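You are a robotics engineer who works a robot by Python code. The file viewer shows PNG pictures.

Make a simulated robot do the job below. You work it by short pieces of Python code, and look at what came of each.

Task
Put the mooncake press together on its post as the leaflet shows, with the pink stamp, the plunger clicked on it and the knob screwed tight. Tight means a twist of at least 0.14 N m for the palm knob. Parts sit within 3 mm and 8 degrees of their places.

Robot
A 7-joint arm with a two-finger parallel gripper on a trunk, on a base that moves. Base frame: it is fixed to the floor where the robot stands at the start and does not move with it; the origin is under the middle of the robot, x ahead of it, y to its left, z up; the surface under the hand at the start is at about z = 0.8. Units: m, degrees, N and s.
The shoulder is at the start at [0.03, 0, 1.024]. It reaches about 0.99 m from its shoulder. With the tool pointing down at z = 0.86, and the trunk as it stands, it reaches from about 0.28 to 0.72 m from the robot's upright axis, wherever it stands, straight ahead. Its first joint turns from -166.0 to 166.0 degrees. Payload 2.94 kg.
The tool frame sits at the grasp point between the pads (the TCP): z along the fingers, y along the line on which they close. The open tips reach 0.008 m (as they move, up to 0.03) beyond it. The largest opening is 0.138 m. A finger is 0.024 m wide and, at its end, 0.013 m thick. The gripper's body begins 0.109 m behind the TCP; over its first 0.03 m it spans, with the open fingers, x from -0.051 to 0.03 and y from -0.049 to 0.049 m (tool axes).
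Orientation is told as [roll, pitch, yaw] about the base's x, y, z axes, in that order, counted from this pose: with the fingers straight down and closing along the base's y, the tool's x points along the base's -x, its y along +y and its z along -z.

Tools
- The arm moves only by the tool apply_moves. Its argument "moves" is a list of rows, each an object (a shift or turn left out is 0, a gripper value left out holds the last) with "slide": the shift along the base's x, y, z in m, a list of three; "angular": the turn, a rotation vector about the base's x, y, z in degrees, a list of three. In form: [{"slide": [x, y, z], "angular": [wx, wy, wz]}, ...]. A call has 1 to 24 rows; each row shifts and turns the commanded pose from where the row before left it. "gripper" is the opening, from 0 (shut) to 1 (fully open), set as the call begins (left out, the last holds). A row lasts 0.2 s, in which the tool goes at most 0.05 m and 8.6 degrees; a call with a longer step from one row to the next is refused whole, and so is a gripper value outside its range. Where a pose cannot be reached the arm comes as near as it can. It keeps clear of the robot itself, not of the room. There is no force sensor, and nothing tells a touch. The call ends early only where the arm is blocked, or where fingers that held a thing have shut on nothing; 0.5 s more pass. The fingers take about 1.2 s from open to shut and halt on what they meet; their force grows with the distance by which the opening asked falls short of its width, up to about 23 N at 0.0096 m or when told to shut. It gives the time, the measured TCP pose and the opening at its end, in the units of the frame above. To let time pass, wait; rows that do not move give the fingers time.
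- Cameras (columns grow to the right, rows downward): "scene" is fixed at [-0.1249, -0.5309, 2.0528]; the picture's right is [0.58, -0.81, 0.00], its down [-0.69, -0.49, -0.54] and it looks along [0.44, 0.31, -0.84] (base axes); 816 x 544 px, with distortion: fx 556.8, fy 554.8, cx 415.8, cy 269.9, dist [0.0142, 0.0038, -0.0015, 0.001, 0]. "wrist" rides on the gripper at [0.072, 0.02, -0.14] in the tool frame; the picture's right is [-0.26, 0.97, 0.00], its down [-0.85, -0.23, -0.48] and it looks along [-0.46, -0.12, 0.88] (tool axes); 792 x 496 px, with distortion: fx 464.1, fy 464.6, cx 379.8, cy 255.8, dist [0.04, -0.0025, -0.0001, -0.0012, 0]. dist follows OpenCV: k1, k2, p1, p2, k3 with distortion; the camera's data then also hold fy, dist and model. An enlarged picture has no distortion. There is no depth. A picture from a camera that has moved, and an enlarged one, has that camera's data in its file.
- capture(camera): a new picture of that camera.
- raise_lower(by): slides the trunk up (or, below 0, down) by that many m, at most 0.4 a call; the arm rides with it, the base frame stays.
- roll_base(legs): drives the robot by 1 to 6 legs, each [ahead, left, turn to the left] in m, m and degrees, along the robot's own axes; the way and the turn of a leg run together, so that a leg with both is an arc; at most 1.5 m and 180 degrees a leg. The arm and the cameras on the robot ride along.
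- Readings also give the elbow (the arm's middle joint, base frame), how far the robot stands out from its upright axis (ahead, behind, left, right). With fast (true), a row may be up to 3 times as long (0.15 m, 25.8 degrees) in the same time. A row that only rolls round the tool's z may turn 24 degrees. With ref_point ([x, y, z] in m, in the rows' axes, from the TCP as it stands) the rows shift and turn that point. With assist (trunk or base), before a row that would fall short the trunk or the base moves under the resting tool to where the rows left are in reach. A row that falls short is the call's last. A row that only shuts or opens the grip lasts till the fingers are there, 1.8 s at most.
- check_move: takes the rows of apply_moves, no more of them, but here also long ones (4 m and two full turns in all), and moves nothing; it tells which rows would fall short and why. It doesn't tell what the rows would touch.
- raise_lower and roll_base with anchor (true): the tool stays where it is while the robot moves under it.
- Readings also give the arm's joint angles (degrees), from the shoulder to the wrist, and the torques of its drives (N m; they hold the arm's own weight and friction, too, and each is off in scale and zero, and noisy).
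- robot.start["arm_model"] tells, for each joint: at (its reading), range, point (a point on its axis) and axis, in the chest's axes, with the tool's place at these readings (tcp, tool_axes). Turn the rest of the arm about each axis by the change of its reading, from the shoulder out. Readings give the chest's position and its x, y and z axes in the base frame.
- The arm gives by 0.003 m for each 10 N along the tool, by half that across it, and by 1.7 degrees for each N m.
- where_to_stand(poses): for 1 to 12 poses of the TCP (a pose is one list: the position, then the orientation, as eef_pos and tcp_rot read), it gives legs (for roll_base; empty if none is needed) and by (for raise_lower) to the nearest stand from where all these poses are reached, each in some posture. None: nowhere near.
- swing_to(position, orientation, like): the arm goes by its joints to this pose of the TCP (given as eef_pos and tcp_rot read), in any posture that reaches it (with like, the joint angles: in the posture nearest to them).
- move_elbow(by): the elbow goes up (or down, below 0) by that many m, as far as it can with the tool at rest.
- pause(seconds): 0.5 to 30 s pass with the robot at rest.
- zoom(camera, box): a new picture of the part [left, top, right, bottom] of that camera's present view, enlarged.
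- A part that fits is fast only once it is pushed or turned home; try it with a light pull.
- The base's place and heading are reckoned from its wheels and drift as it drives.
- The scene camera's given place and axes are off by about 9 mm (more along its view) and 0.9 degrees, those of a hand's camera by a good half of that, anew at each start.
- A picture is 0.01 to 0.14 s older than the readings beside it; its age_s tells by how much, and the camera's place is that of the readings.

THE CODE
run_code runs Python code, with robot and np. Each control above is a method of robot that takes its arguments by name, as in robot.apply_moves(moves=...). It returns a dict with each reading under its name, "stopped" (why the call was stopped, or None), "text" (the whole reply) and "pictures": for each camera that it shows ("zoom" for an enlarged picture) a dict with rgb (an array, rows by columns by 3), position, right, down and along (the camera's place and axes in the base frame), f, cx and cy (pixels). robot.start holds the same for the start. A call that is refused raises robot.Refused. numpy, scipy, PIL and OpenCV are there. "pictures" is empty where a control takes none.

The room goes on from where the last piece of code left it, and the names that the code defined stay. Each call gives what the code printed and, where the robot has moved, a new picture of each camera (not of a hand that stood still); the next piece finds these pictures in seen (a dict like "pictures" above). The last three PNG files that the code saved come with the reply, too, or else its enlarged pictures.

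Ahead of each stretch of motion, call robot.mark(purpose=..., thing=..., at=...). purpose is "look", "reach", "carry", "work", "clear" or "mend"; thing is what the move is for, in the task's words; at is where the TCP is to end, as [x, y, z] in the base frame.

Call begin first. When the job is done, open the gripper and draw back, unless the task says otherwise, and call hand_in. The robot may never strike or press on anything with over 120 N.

Request:
begin()

```text
The code runs in /workdir/runs/start0.
time_s: 0.0
eef_pos: [0.4261, 0.0743, 1.1145]
tcp_rot: [-0.1, 0.0, 0.0]
finger_gap: 0.1381
joint angles: [-10.4, 2.7, 0.2, 92.2, 0.0, 85.1, 10.6]
joint torques: [-0.28, -10.15, 0.26, -8.11, 0.0, 0.03, 0.01]
elbow: [0.0794, 0.0106, 1.3814]
trunk travel left (down, up): [-0.244, 0.209]
robot x, y, heading: [0.0001, -0.0009, 0.1]
stands out: [0.477, 0.283, 0.283, 0.283]
chest position: [-0.0006, -0.0004, 1.0241]
chest axes: [[1.0, 0.0, 0.0], [0.0, 1.0, 0.0], [0.0, 0.0, 1.0]]
at 0 s; pictures: scene, wrist
```

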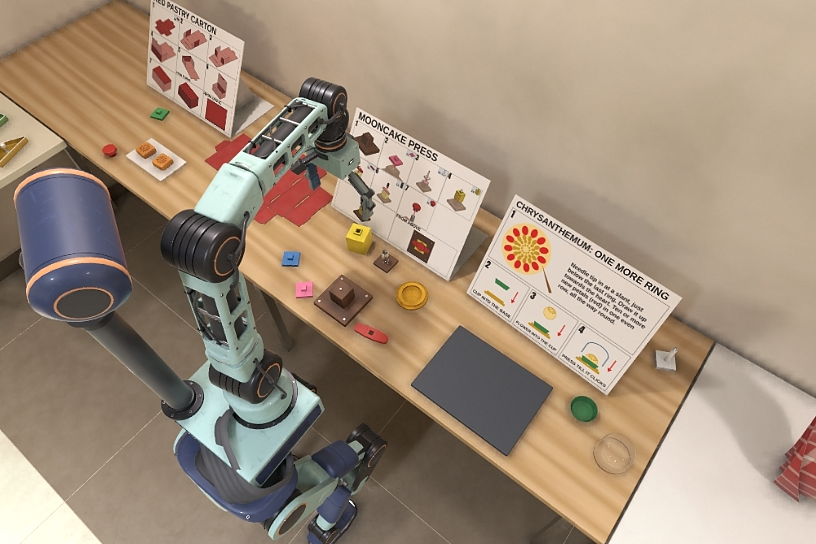

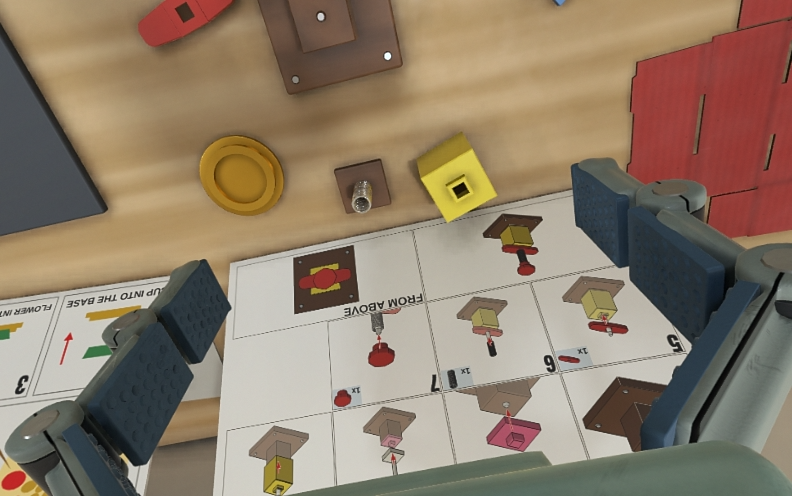

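```python
from PIL import Image
import cv2
print(robot.start.keys())
print(robot.start['text'])
print(robot.start['arm_model'])
def sv(p,name): Image.fromarray(p['rgb'] if isinstance(p,dict) else p).save(name)
def zm(cam,box,name=None,rot=False):
    r=robot.zoom(camera=cam,box=box); p=r['pictures']['zoom']
    if name: sv(p['rgb'][::-1,::-1] if rot else p['rgb'],name)
    return p
z1=zm('scene',[330,100,500,280],'a.png')
z2=zm('scene',[270,210,440,350],'b.png')
z3=zm('wrist',[210,190,700,496],'c.png',True)
print({k:v for k,v in z1.items() if k!='rgb'}, z1['rgb'].shape)
print({k:v for k,v in robot.start['pictures']['wrist'].items() if k!='rgb'})
```

```text
dict_keys(['stopped', 'text', 'time_s', 'eef_pos', 'tcp_rot', 'finger_gap', 'joint angles', 'joint torques', 'elbow', 'trunk travel left (down, up)', 'robot x, y, heading', 'stands out', 'chest position', 'chest axes', 'pictures', 'arm_model'])
time_s: 0.0
eef_pos: [0.4261, 0.0743, 1.1145]
tcp_rot: [-0.1, 0.0, 0.0]
finger_gap: 0.1381
joint angles: [-10.4, 2.7, 0.2, 92.2, 0.0, 85.1, 10.6]
joint torques: [-0.28, -10.15, 0.26, -8.11, 0.0, 0.03, 0.01]
elbow: [0.0794, 0.0106, 1.3814]
trunk travel left (down, up): [-0.244, 0.209]
robot x, y, heading: [0.0001, -0.0009, 0.1]
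stands out: [0.477, 0.283, 0.283, 0.283]
chest position: [-0.0006, -0.0004, 1.0241]
chest axes: [[1.0, 0.0, 0.0], [0.0, 1.0, 0.0], [0.0, 0.0, 1.0]]
{'at': [-10.43, 2.73, 0.18, 92.21, 0.0, 85.06, 10.61], 'range': [[-164.0, 164.0], [-84.0, 118.0], [-147.0, 147.0], [2.0, 147.0], [-164.0, 164.0], [-115.0, 115.0], [-172.0, 172.0]], 'point': [[0.03, 0.0, -0.14], [0.03, 0.0, 0.0], [0.0351, 0.0009, 0.1079], [0.0804, 0.0094, 0.358], [0.193, 0.0305, 0.3824], [0.4261, 0.0741, 0.3619], [0.4261, 0.0741, 0.2919]], 'axis': [[0.0, 0.0, -1.0], [-0.181, 0.9835, 0.0], [0.0468, 0.0086, 0.9989], [-0.1841, 0.9829, 0.0002], [0.9793, 0.1835, -0.086], [-0.1841, 0.9829, 0.0001], [0.0, 0.0001, -1.0]], 'slides': [False, False, False, False, False, False, False], 'tcp': [0.4261, 0.0742, 0.0899], 'tool_axes': [[-1.0, 0.0, 0.0], [0.0, 1.0, 0.0001], [0.0, 0.0001, -1.0]]}
{'position': array([-0.1249, -0.5309,  2.0528]), 'right': array([ 0.58  , -0.8146,  0.    ]), 'down': array([-0.6878, -0.4897, -0.5358]), 'along': array([ 0.4365,  0.3108, -0.8443]), 'f': 1673.8, 'cx': 410.4, 'cy': 511.2, 'age_s': 0.121} (542, 816, 3)
{'position': array([0.3545, 0.0946, 1.254 ]), 'right': array([ 2.619e-01,  9.651e-01, -2.000e-04]), 'down': array([ 0.8484, -0.2302,  0.4767]), 'along': array([ 0.46  , -0.125 , -0.8791]), 'f': 464.1, 'cx': 379.8, 'cy': 255.8, 'fy': 464.6, 'dist': array([ 0.04  , -0.0025, -0.0001, -0.0012,  0.    ]), 'model': 'radial', 'age_s': 0.126}
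at 0 s; pictures: a.png, b.png, c.png
```

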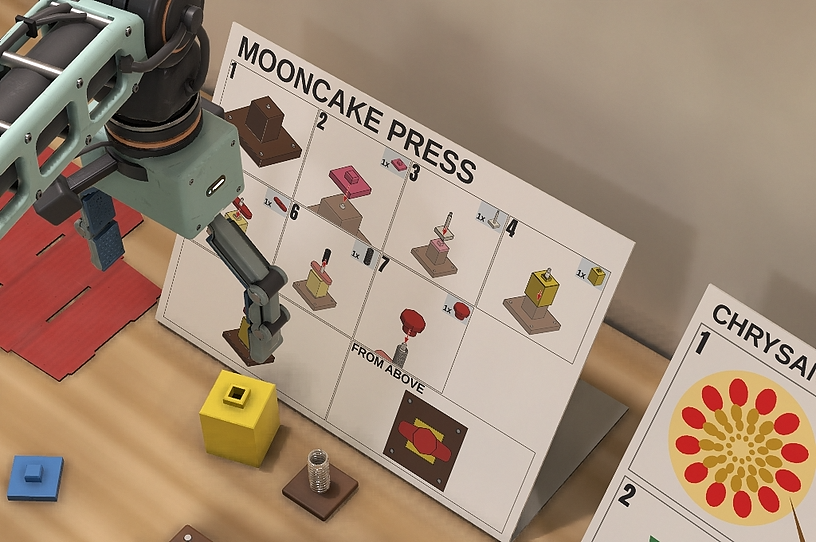

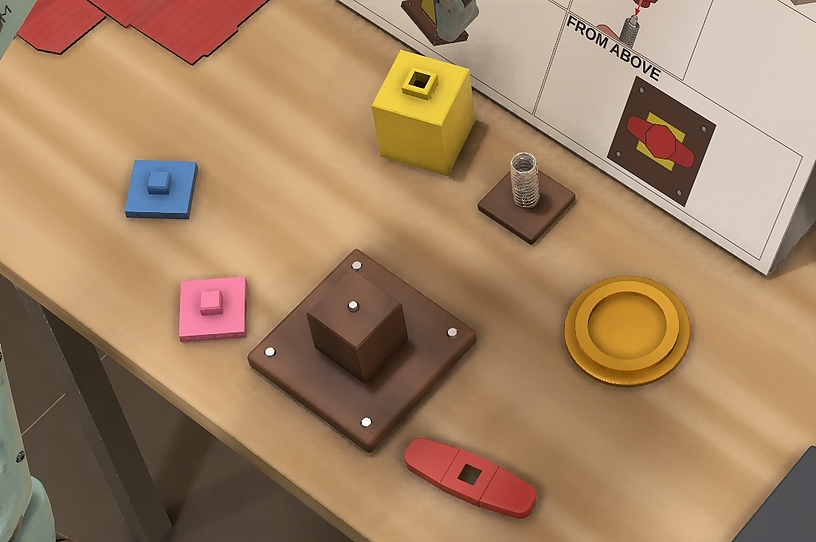

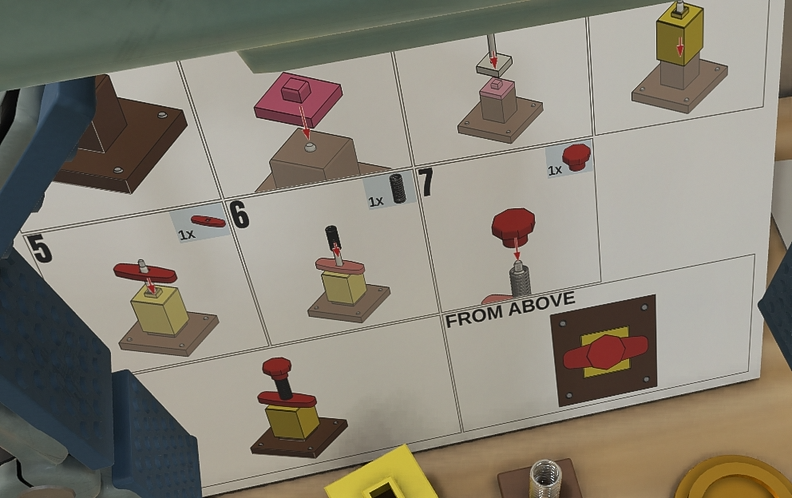

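```python
z1=zm('scene',[375,135,475,225],'a.png')
z2=zm('scene',[626,330,706,385],'b.png')
z3=zm('scene',[80,100,200,185],'c.png')
```

```text
at 0 s; pictures: a.png, b.png, c.png
```

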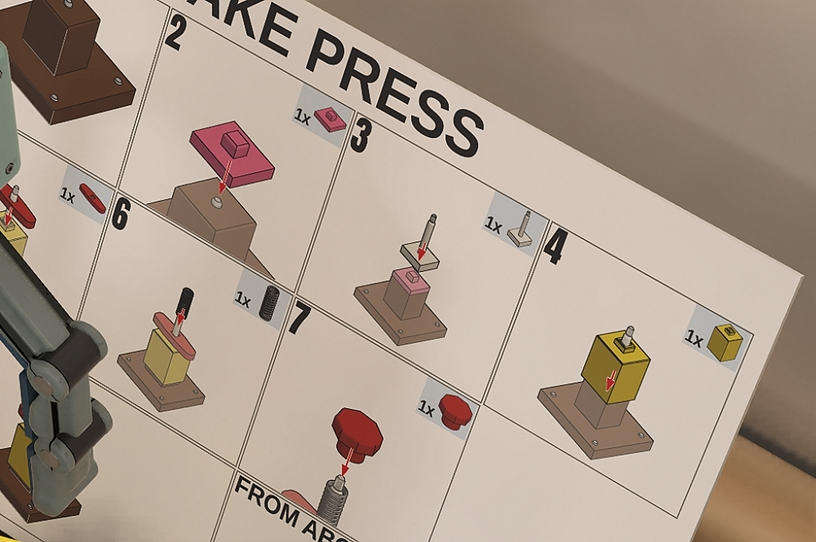

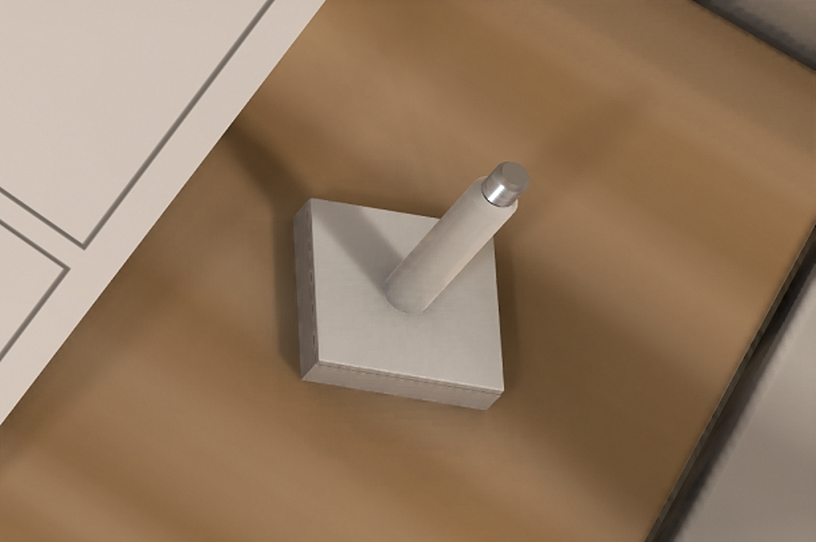

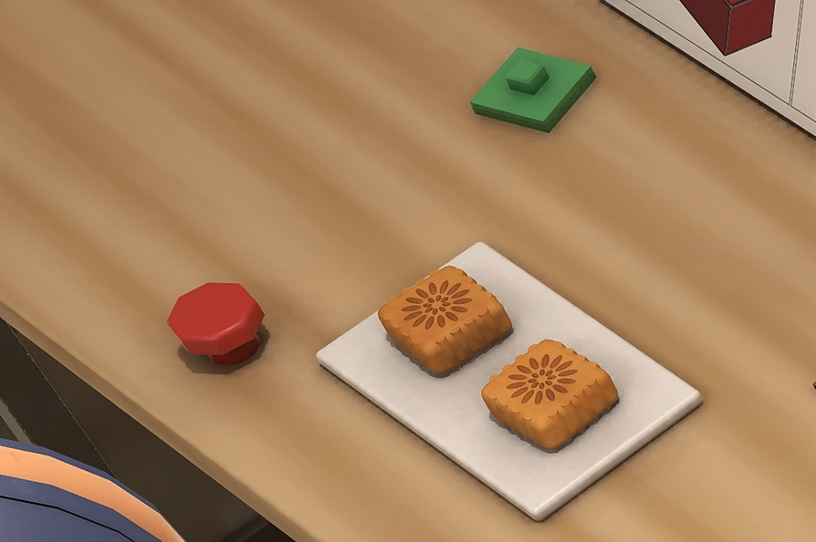

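```python
z1=zm('wrist',[340,375,560,496],'a.png',True)
z2=zm('wrist',[440,200,660,400],'b.png',True)
z3=zm('wrist',[240,230,440,410],'c.png',True)
```

```text
at 0 s; pictures: a.png, b.png, c.png
```

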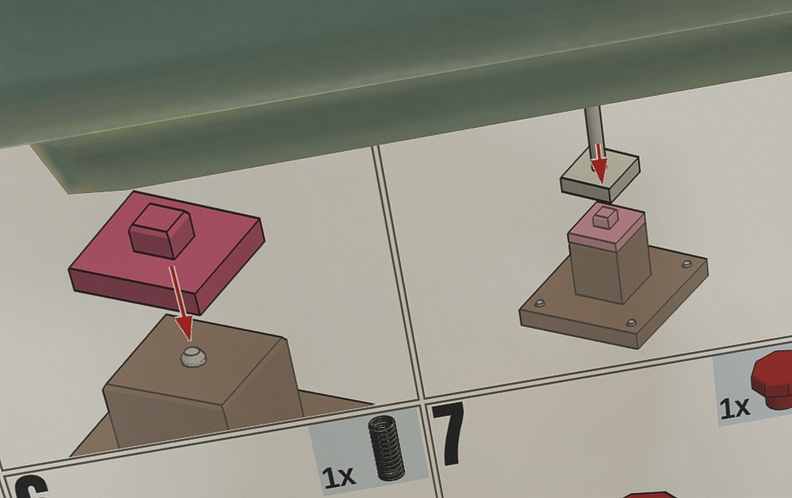

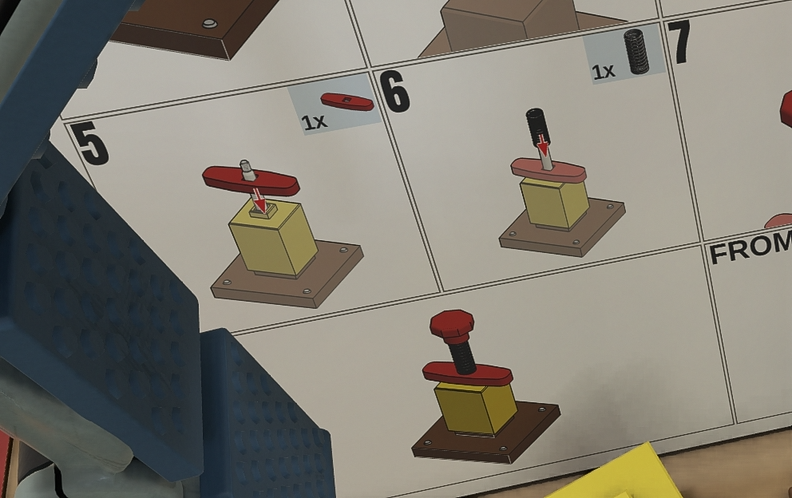

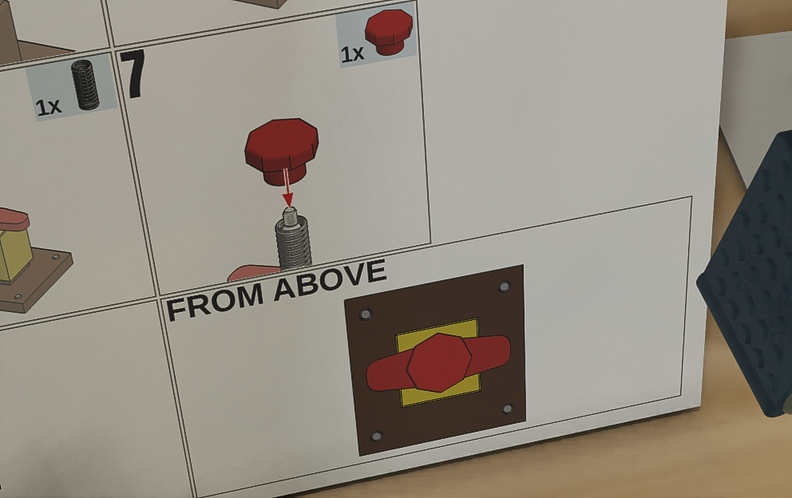

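```python
def ray(p,uv):
    uv=np.array(uv,float)
    f=p['f']; fy=p.get('fy',f)
    if 'dist' in p and p['dist'] is not None:
        K=np.array([[f,0,p['cx']],[0,fy,p['cy']],[0,0,1]])
        x,y=cv2.undistortPoints(uv.reshape(1,1,2),K,np.array(p['dist'],float)).ravel()
    else:
        x=(uv[0]-p['cx'])/f; y=(uv[1]-p['cy'])/fy
    d=x*np.array(p['right'])+y*np.array(p['down'])+np.array(p['along'])
    return np.array(p['position']),d/np.linalg.norm(d)
def onz(p,uv,z):
    o,d=ray(p,uv); return o+d*(z-o[2])/d[2]
def proj(p,X):
    X=np.atleast_2d(X)-np.array(p['position'])
    c=np.stack([X@p['right'],X@p['down'],X@p['along']],1)
    x=c[:,0]/c[:,2]; y=c[:,1]/c[:,2]
    if 'dist' in p and p['dist'] is not None:
        k1,k2,p1,p2,k3=p['dist']; r2=x*x+y*y; s=1+k1*r2+k2*r2*r2+k3*r2**3
        x,y=x*s+2*p1*x*y+p2*(r2+2*x*x), y*s+p1*(r2+2*y*y)+2*p2*x*y
    return np.stack([p['f']*x+p['cx'],p.get('fy',p['f'])*y+p['cy']],1).squeeze()
def tri(obs):
    A=np.zeros((3,3));b=np.zeros(3);rs=[ray(p,uv) for p,uv in obs]
    for o,d in rs:
        M=np.eye(3)-np.outer(d,d);A+=M;b+=M@o
    X=np.linalg.solve(A,b)
    return X,[round(float(np.linalg.norm(np.cross(X-o,d))),4) for o,d in rs]
np.set_printoptions(precision=4,suppress=True)
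S0=robot.start['pictures']['scene'];W0=robot.start['pictures']['wrist']
sA=zm('scene',[285,265,385,332],'a.png')
wA=zm('wrist',[240,0,420,112],'b.png')
wB=zm('wrist',[320,120,510,238],'c.png')
for n,uv,z in [('pink',(304,290),.81),('post',(343,286),.86),('plunger',(666,360),.81),('knob',(109,149),.83),('sleeve',(359,231),.86),('spring',(386,262),.81),('bar',(371,334),.81)]:
    print(n,onz(S0,uv,z))
```

```text
pink [0.2997 0.1261 0.81  ]
post [0.3477 0.0283 0.86  ]
plunger [ 0.6552 -0.7085  0.81  ]
knob [0.3235 0.919  0.83  ]
sleeve [0.5043 0.1022 0.86  ]
spring [0.4919 0.0059 0.81  ]
bar [ 0.3007 -0.0924  0.81  ]
at 0 s; pictures: a.png, b.png, c.png
```

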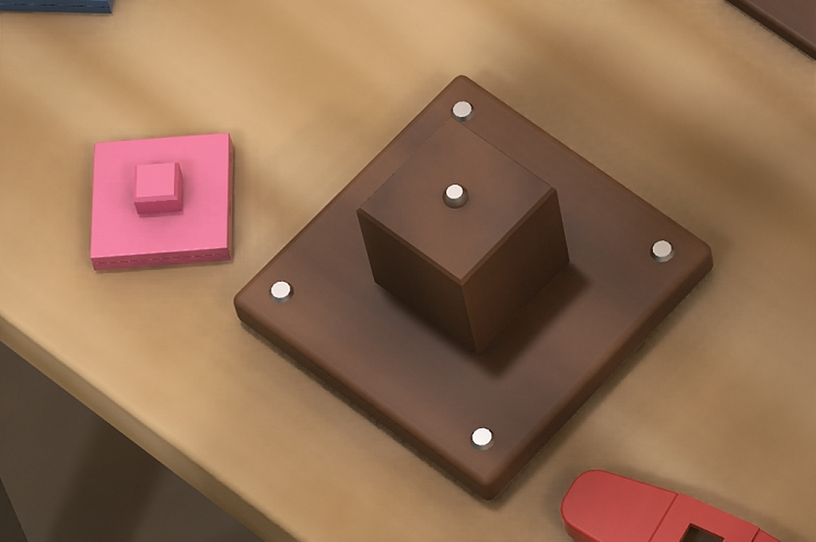

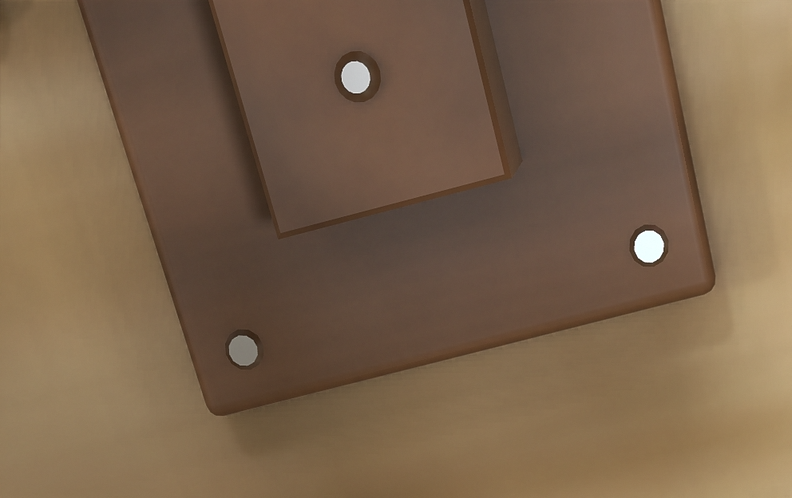

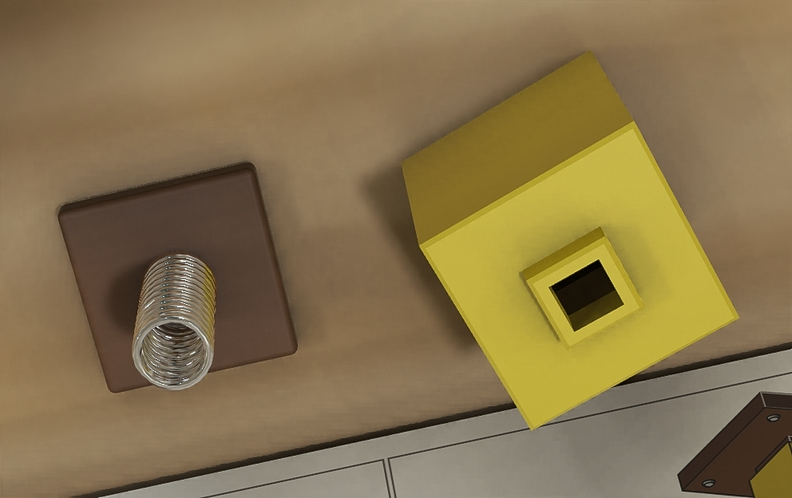

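```python
sB=zm('scene',[335,218,415,278],'a.png')
sC=zm('scene',[340,310,410,357],'b.png')
sD=zm('scene',[275,245,335,305],'c.png')
print('pin',tri([(sA,(454,191)),(wA,(356,77))]))
print('screw far left',tri([(sA,(462,109)),(wA,(649,246))]))
print('screw far right',tri([(sA,(662,249.5)),(wA,(243,351))]))
print('post corner far right',tri([(sA,(555,189)),(wA,(280,235))]))
```

```text
pin (array([0.3526, 0.0451, 0.8235]), [0.0, 0.0])
screw far left (array([0.4006, 0.0899, 0.7671]), [0.0002, 0.0002])
screw far right (array([ 0.396 , -0.0014,  0.7727]), [0.0013, 0.0013])
post corner far right (array([0.3744, 0.0217, 0.8181]), [0.0005, 0.0005])
at 0 s; pictures: a.png, b.png, c.png
```

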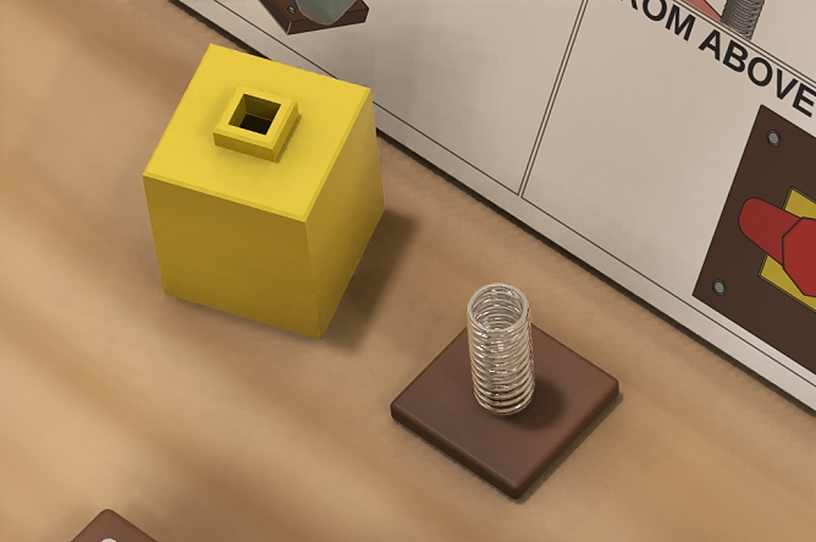

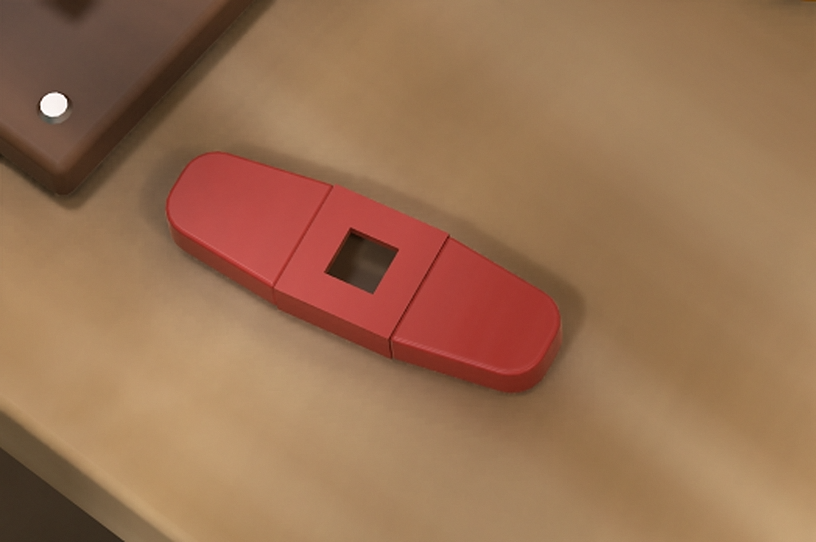

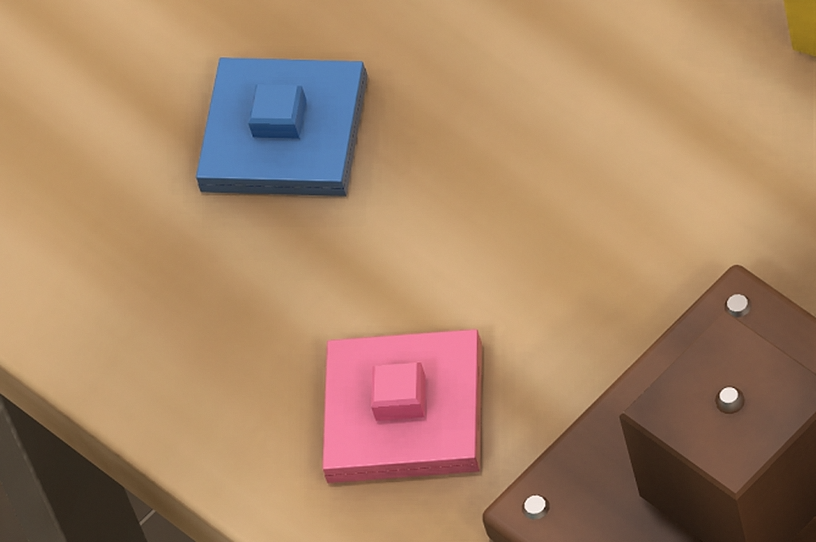

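```python
from scipy.spatial.transform import Rotation as Rot
R0=np.diag([-1.,1,-1])
def Rtool(rpy): return Rot.from_euler('xyz',rpy,degrees=True).as_matrix()@R0
def pose(r): return np.array(r['eef_pos'],float),Rtool(r['tcp_rot'])
t,R=pose(robot.start)
tips=np.array([[sx*.012,sy*.069,.008] for sy in(-1,1) for sx in (-1,1)])
def draw(p,X,name,col=(255,0,0),r=3):
    im=p['rgb'].copy()
    for u in np.atleast_2d(proj(p,X)):
        cv2.circle(im,(int(round(u[0]*16)),int(round(u[1]*16))),r*16,col,1,cv2.LINE_AA,4)
    sv(im,name)
fL=zm('wrist',[120,245,320,370]);fR=zm('wrist',[520,145,720,275]);sG=zm('scene',[290,155,400,228])
draw(fL,t+tips@R.T,'a.png');draw(fR,t+tips@R.T,'b.png');draw(sG,t+tips@R.T,'c.png')
r=robot.capture(camera='wrist');print(r['text'], r.keys())
print(R.T@(W0['position']-t),R.T@W0['right'],R.T@W0['down'],R.T@W0['along'])
print(repr(W0['position'].tolist()),W0['right'].tolist())
```

```text
taken dict_keys(['stopped', 'text', 'taken', 'pictures'])
[ 0.0716  0.0201 -0.1395] [-0.2619  0.9651 -0.0015] [-0.8484 -0.231  -0.4763] [-0.46   -0.1235  0.8793]
[0.3545, 0.0946, 1.254] [0.2619, 0.9651, -0.0002]
at 0 s; pictures: a.png, b.png, c.png
```

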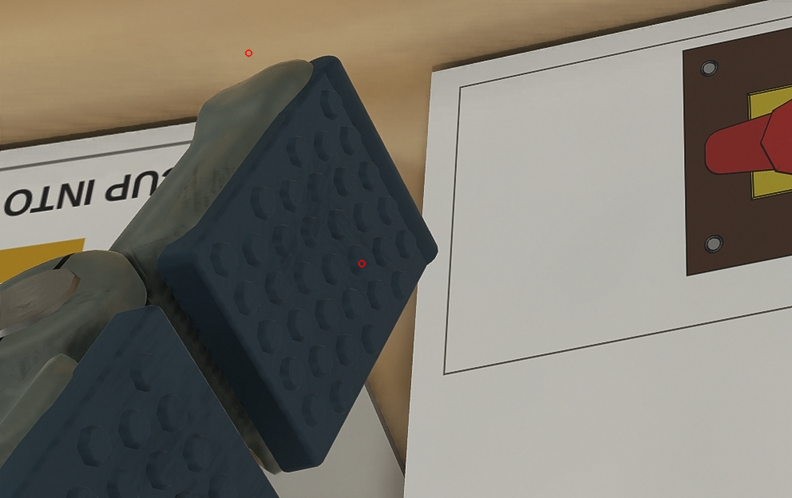

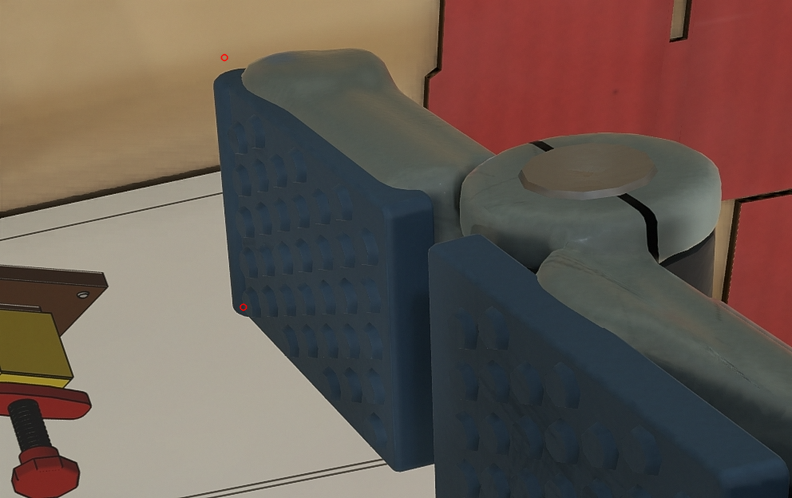

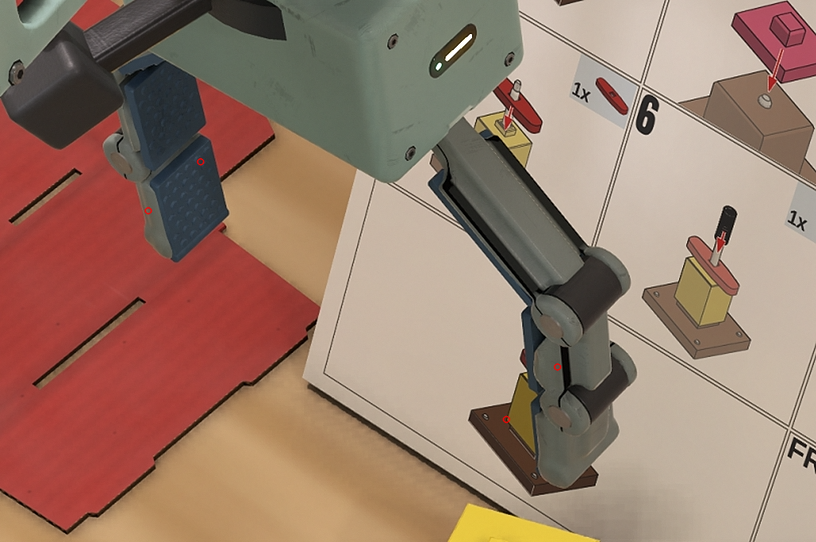

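```python
from scipy.optimize import least_squares
def camR(p): 
    M=np.stack([p['right'],p['down'],p['along']],1); U,_,V=np.linalg.svd(M); return U@V
def corr(p,d):
    q=dict(p);Rc=camR(p)
    q['position']=np.array(p['position'])+Rc@d[:3]
    Rn=Rc@Rot.from_rotvec(d[3:6]).as_matrix()
    q['right'],q['down'],q['along']=Rn.T
    return q
t0=np.array(robot.start['eef_pos'])
obs0=[('pin','s',sA,(454,191)),('pin','w',wA,(356,77)),('sFL','s',sA,(462,109)),('sFL','w',wA,(649,246)),('sFR','s',sA,(662,249.5)),('sFR','w',wA,(243,351)),
('slNR','s',sB,(305,221)),('slNR','w',wB,(419,245)),('slNL','s',sB,(142,176)),('slNL','w',wB,(634,121)),('slFL','s',sB,(211,43)),('slFL','w',wB,(739,319)),('slFR','s',sB,(372,87)),('slFR','w',wB,(532,431)),
('slNRb','s',sB,(320,339)),('slNRb','w',wB,(402,164)),('slNLb','s',sB,(164,293)),('slNLb','w',wB,(591,50)),('spr','s',sB,(498,308)),('spr','w',wB,(173,353))]
names=sorted({o[0] for o in obs0})
def res(x):
    dw,ds=x[:6],x[6:12];a,zb=x[12:14];P=dict(zip(names,x[14:].reshape(-1,3)))
    r=[dw/np.array([.004,.004,.007,.008,.008,.008]),ds/np.array([.007,.007,.012,.013,.013,.013]),[(a-.012)/.001]]
    for n,c,p,uv in obs0: r.append((proj(corr(p,dw if c=='w' else ds),P[n])-uv)/2)
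    for p,X,uv in [(fL,(a,-.069,.008),(337,55)),(fL,(-a,-.069,.008),(440,255)),(fL,(a,-.069,zb),(185,275)),(fL,(-a,-.069,zb),(318,467)),(fR,(a,.069,.008),(213,76)),(fR,(-a,.069,.008),(233,311)),(fR,(a,.069,zb),(383,203)),(fR,(-a,.069,zb),(392,472))]:
        r.append((proj(corr(p,dw),t0+R0@X)-uv)/4)
    for X,uv in [((a,.069,.008),(177,263)),((-a,.069,.008),(230,216))]:
        r.append((proj(corr(sG,ds),t0+R0@X)-uv)/3)
    return np.concatenate(r)
x0=np.r_[np.zeros(12),.012,-.02,np.concatenate([tri([(o[2],o[3]) for o in obs0 if o[0]==n])[0] for n in names])]
s=least_squares(res,x0,x_scale=.01);print(s.cost);print(s.x[:14]);print(s.fun.round(1))
DW,DS=s.x[:6],s.x[6:12]
for n,X in zip(names,s.x[14:].reshape(-1,3)):print(n,X)
zt=s.x[14:].reshape(-1,3)[names.index('slNRb')][2]
c=np.array([onz(corr(sD,DS),uv,zt+.008) for uv in[(328,340),(478,329),(477,457),(324,469)]]);print(c,c.mean(0),np.linalg.norm(c-np.roll(c,1,0),axis=1),[np.degrees(np.arctan2(*(c[i]-c[i-1])[1::-1])) for i in range(4)])
for n,uv,z in [('plunger',(666,360),zt+.01),('knob',(109,149),zt+.03),('leg',(290,362),0),('leg2',(530,544),0),('wheel',(370,450),0.05),('edge',(330,355),zt),('edge',(600,540),zt)]:print(n,onz(corr(S0,DS),uv,z))
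```

```text
24.80580906615458
[-0.0023  0.0013 -0.01    0.0064 -0.0067  0.0098  0.     -0.0057  0.0001
  0.0068 -0.0077  0.0061  0.0116 -0.0259]
[-0.6  0.3 -1.4  0.8 -0.8  1.2  0.  -0.8  0.   0.5 -0.6  0.5 -0.4  0.2
 -0.1  0.  -0.1 -0.1  0.1 -0.   0.1  0.1 -0.1  0.  -0.1 -0.2  0.2 -0.
  0.2  0.3 -0.2  0.  -0.2  0.1 -0.1 -0.  -0.1 -0.4  0.5  0.   0.4  0.4
 -0.3  0.  -0.4 -0.2  0.1 -0.   0.1 -0.1  0.1  0.   0.2 -1.3  1.1 -1.8
 -0.7  1.6 -3.2  0.7  2.6  0.1 -0.8  0.5 -2.6 -0.8  2.   0.3  1.   0.5
 -0.2 -0.4 -0.4]
pin [0.3456 0.0476 0.8631]
sFL [0.3898 0.0888 0.8148]
sFR [0.3863 0.0029 0.8138]
slFL [0.5272 0.1551 0.8594]
slFR [0.5418 0.1055 0.8589]
slNL [0.4774 0.1409 0.8589]
slNLb [0.477  0.1413 0.7983]
slNR [0.4914 0.091  0.8596]
slNRb [0.4913 0.0915 0.7984]
spr [0.5048 0.0308 0.849 ]
[[0.3143 0.1832 0.8064]
 [0.3424 0.1496 0.8064]
 [0.3094 0.1212 0.8064]
 [0.281  0.1547 0.8064]] [0.3118 0.1522 0.8064] [0.0438 0.0438 0.0436 0.044 ] [np.float64(40.546413757725404), np.float64(-49.99377601967587), np.float64(-139.25205774990195), np.float64(130.28651191915762)]
plunger [ 0.6604 -0.6919  0.8084]
knob [0.3369 0.9624 0.8284]
leg [0.3032 0.4118 0.    ]
leg2 [ 0.2788 -0.6834  0.    ]
wheel [ 0.2061 -0.0722  0.05  ]
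edge [ 0.2088 -0.0209  0.7984]
edge [ 0.2124 -0.7348  0.7984]
at 0 s; pictures: none, as the robot has not moved
```

```python
sL=zm('scene',[220,260,420,393],'a.png')
sM=zm('scene',[260,380,640,544],'b.png')
sN=zm('scene',[0,60,300,400],'c.png')
```

```text
at 0 s; pictures: a.png, b.png, c.png
```

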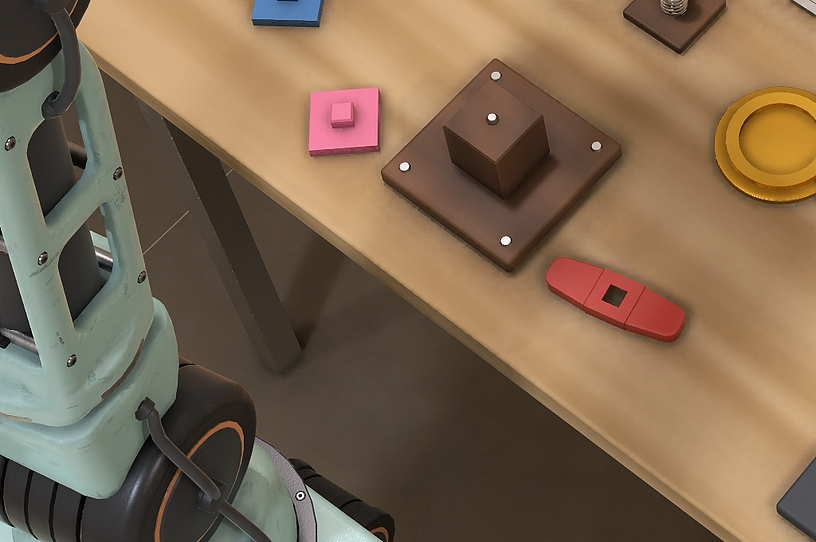

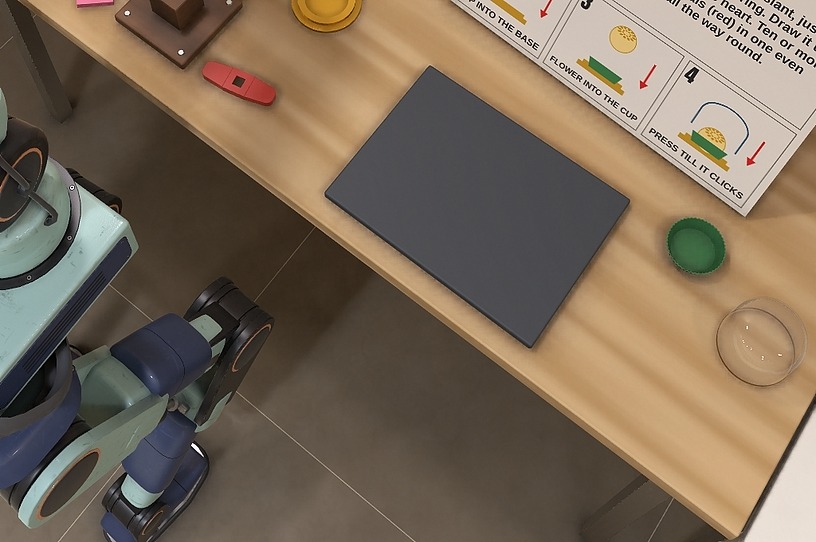

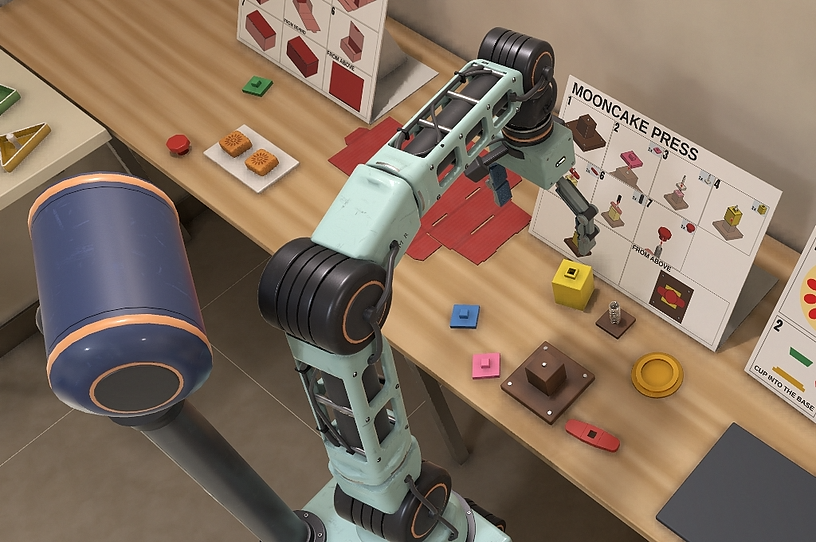

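```python
CMD={'t':np.array([0.4261,0.0742,1.1143]),'R':R0.copy()}
LOG=[]
def Ry(yaw): return Rtool([0,0,yaw])
def show(r):
    print('t',r['time_s'],'pos',r['eef_pos'],'rot',r['tcp_rot'],'gap',r['finger_gap'],'stopped',r['stopped'],'cmd',CMD['t'])
    print('  q',r['joint angles'],'tau',r['joint torques'],'chest',r['chest position'])
def plan(pts,Rend=None,v=.04,w=7.5,rspan=(0,1),blend=.03,n=None):
    P=[CMD['t']]+[np.array(p,float) for p in pts]
    path=[P[0]]
    for i in range(1,len(P)-1):
        a,b,c=P[i-1],P[i],P[i+1];la,lc=np.linalg.norm(a-b),np.linalg.norm(c-b)
        p0=b+(a-b)/la*min(blend,la*.5);p2=b+(c-b)/lc*min(blend,lc*.5)
        for u in np.linspace(0,1,12): path.append((1-u)**2*p0+2*u*(1-u)*b+u*u*p2)
    path.append(P[-1]);path=np.array(path)
    s=np.r_[0,np.cumsum(np.linalg.norm(np.diff(path,axis=0),axis=1)+1e-12)]
    rv=np.zeros(3) if Rend is None else (np.array(Rend,float) if np.shape(Rend)==(3,) else Rot.from_matrix(Rend@CMD['R'].T).as_rotvec(degrees=True))
    for N in range(n or 1,25):
        wts=np.array([min(1,(i+.7)/2.2,(N-i-.3)/2.2) for i in range(N)]);u=np.r_[0,np.cumsum(wts)]/wts.sum()
        Q=np.stack([np.interp(u*s[-1],s,path[:,k]) for k in range(3)],1)
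        ur=np.clip((u-rspan[0])/(rspan[1]-rspan[0]),0,1)
        if np.linalg.norm(np.diff(Q,axis=0),axis=1).max()<=v and np.diff(ur).max()*np.linalg.norm(rv)<=w: break
    return [{'slide':(Q[i+1]-Q[i]).tolist(),'angular':(rv*(ur[i+1]-ur[i])).tolist()} for i in range(N)]
def run(rows,g=None,**k):
    global last
    if g is not None:k['gripper']=float(np.clip(g/.138,0,1))
    r=robot.apply_moves(moves=rows,**k)
    for m in rows:
        CMD['t']=CMD['t']+np.array(m.get('slide',[0,0,0]));CMD['R']=Rot.from_rotvec(m.get('angular',[0,0,0]),degrees=True).as_matrix()@CMD['R']
    last=r;LOG.append((CMD['t'].copy(),CMD['R'].copy(),{k:v for k,v in r.items() if k!='pictures'}));show(r)
    if r['stopped']:print(r['text'])
    return r
def go(pts,Rend=None,g=None,**k): return run(plan(pts,Rend,**k),g)
rows=plan([[.322,.143,.985]],Ry(-32))
print(robot.check_move(moves=rows+[{'slide':[-.01,.009,-.155],'angular':[0,0,-17.6]}])['text'])
```

```text
every row is in reach
at 0 s; pictures: scene, wrist
```

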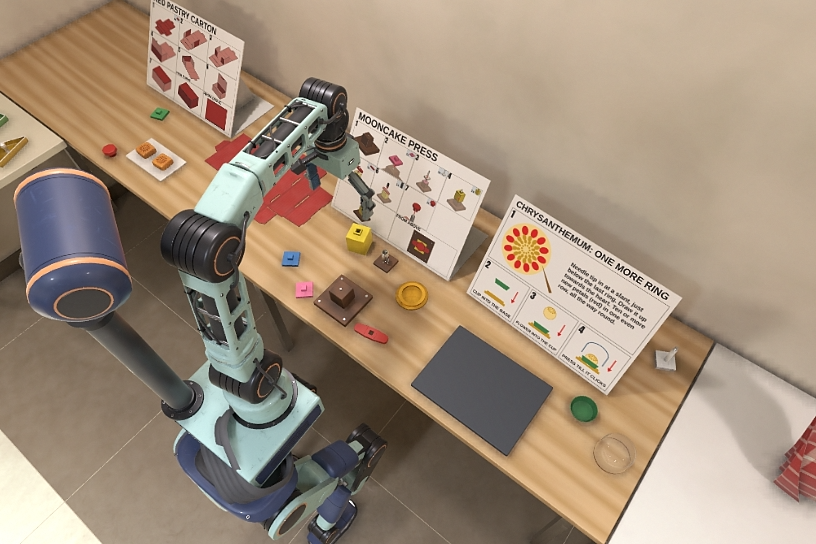

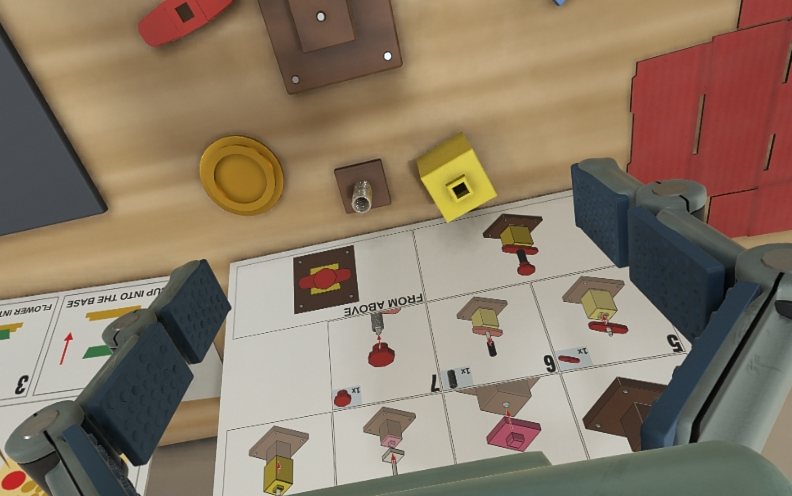

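```python
import time
def mosaic(cam='wrist',k=4,box=None):
    base=robot.capture(camera=cam)['pictures'][cam];H,W=base['rgb'].shape[:2]
    F=base['f']*k;CX=base['cx']*k;CY=base['cy']*k
    acc=np.zeros((H*k,W*k,3),np.float32);wt=np.zeros((H*k,W*k),np.float32)
    l,t_,r_,b_=box or (0,0,W,H);w,h=W/k,H/k
    nx=int(np.ceil((r_-l-w)/(w*.9)-1e-6))+1;ny=int(np.ceil((b_-t_-h)/(h*.9)-1e-6))+1
    for y in np.linspace(t_,b_-h,ny):
        for x in np.linspace(l,r_-w,nx):
            p=zm(cam,[int(x),int(y),int(x+w),int(y+h)]);s=F/p['f']
            M=np.array([[s,0,CX-s*p['cx']],[0,s,CY-s*p['cy']]])
            hh,ww=p['rgb'].shape[:2]
            m=np.minimum.outer(np.minimum(np.arange(hh),np.arange(hh)[::-1]),np.minimum(np.arange(ww),np.arange(ww)[::-1])).clip(0,30).astype(np.float32)+.01
            acc+=cv2.warpAffine(p['rgb'].astype(np.float32)*m[...,None],M,(W*k,H*k));wt+=cv2.warpAffine(m,M,(W*k,H*k))
    q={kk:p[kk] for kk in('position','right','down','along')};q.update(f=F,cx=CX,cy=CY,rgb=(acc/np.maximum(wt,1e-6)[...,None]).clip(0,255).astype(np.uint8))
    return q
V={}
def view(name,r,**k):
    V[name]=mosaic(**k);V[name]['t'],V[name]['R']=pose(r);V[name]['gap']=r['finger_gap'];return V[name]
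T=time.time();view('v0',robot.start);print(time.time()-T)
robot.mark(purpose='reach',thing='pink stamp',at=[.312,.152,.83])
r=run(rows,g=.064)
view('v1',r)
```

```text
36.69646978378296
t 2.2 pos [0.3208, 0.1441, 0.9862] rot [-0.3, -0.2, -32.0] gap 0.0635 stopped None cmd [0.322 0.143 0.985]
  q [-25.1, -5.8, 1.5, 122.8, -0.2, 63.2, 58.6] tau [0.14, -6.48, 0.14, -7.73, 0.1, -0.06, -0.02] chest [-0.0006, -0.0005, 1.0239]
at 2 s; pictures: scene, wrist, 076_zoom.png, 077_zoom.png, 078_zoom.png
```

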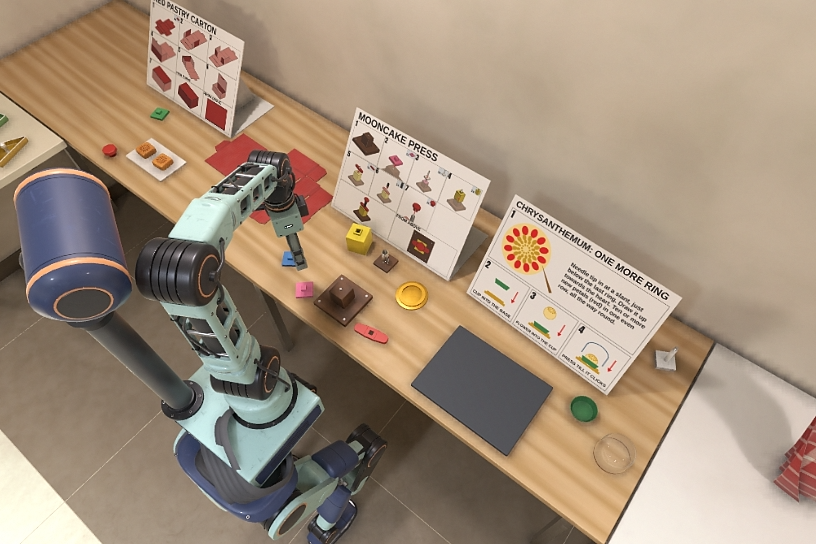

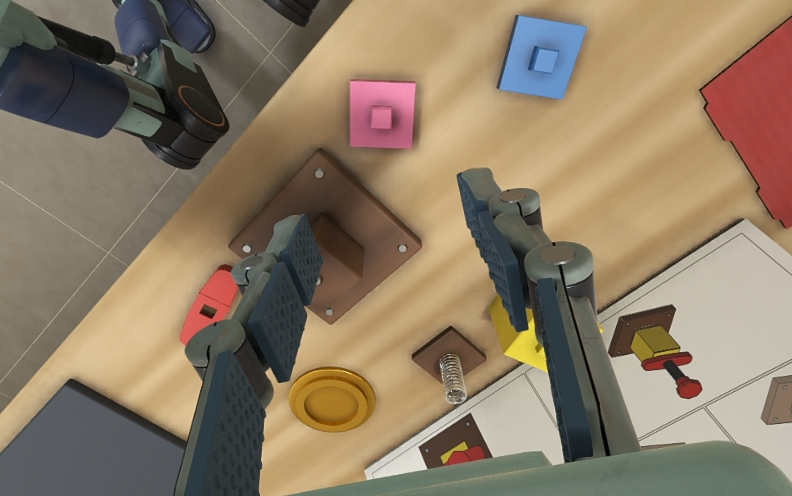

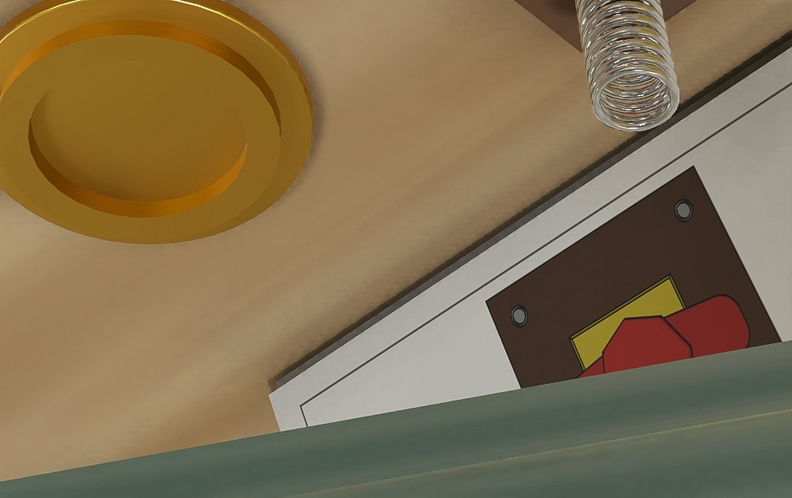

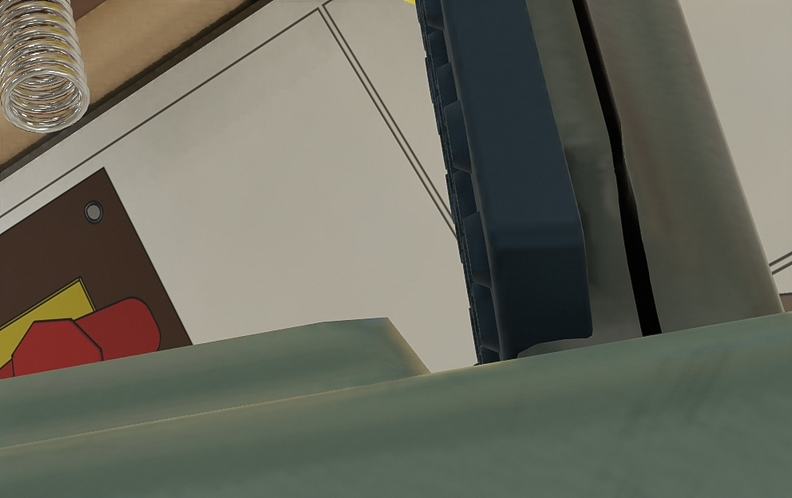

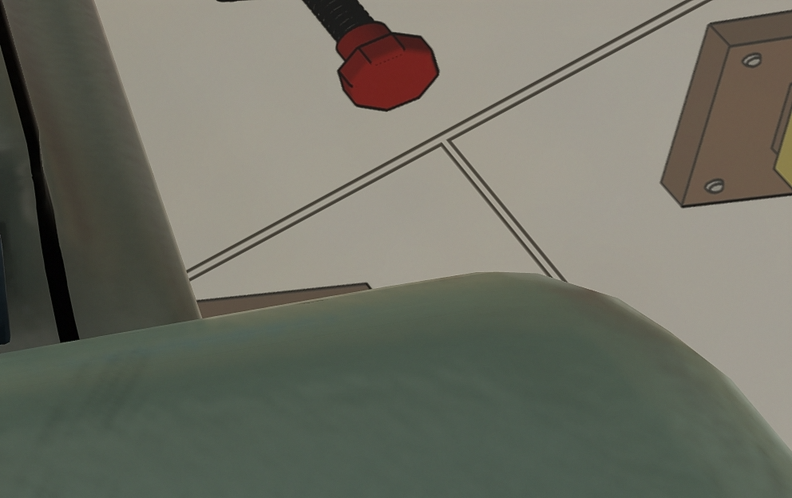

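```python
def crop(p,box,name=None,s=1):
    l,t_,r_,b_=[int(v) for v in box];l=max(l,0);t_=max(t_,0)
    q=dict(p);im=p['rgb'][t_:b_,l:r_]
    if s!=1: im=cv2.resize(im,None,fx=s,fy=s,interpolation=cv2.INTER_CUBIC if s>1 else cv2.INTER_AREA)
    q.update(rgb=im,f=p['f']*s,cx=(p['cx']-l+.5)*s-.5,cy=(p['cy']-t_+.5)*s-.5)
    if name:sv(q,name)
    return q
c1=crop(V['v1'],[850,280,1850,1330],'a.png')
c2=crop(V['v1'],[1700,600,2500,1400],'b.png')
sLf=zm('scene',[330,120,430,230],'c.png')
for k in V:
    p=V[k];print(p['R'].T@(p['position']-p['t']),p['R'].T@camR(p))
```

```text
[ 0.0716  0.0201 -0.1395] [[-0.2619 -0.8484 -0.46  ]
 [ 0.9651 -0.231  -0.1235]
 [-0.0015 -0.4763  0.8793]]
[ 0.0719  0.0202 -0.139 ] [[-0.2608 -0.8484 -0.4607]
 [ 0.9654 -0.2293 -0.1242]
 [-0.0003 -0.4771  0.8788]]
at 2 s; pictures: a.png, b.png, c.png
```

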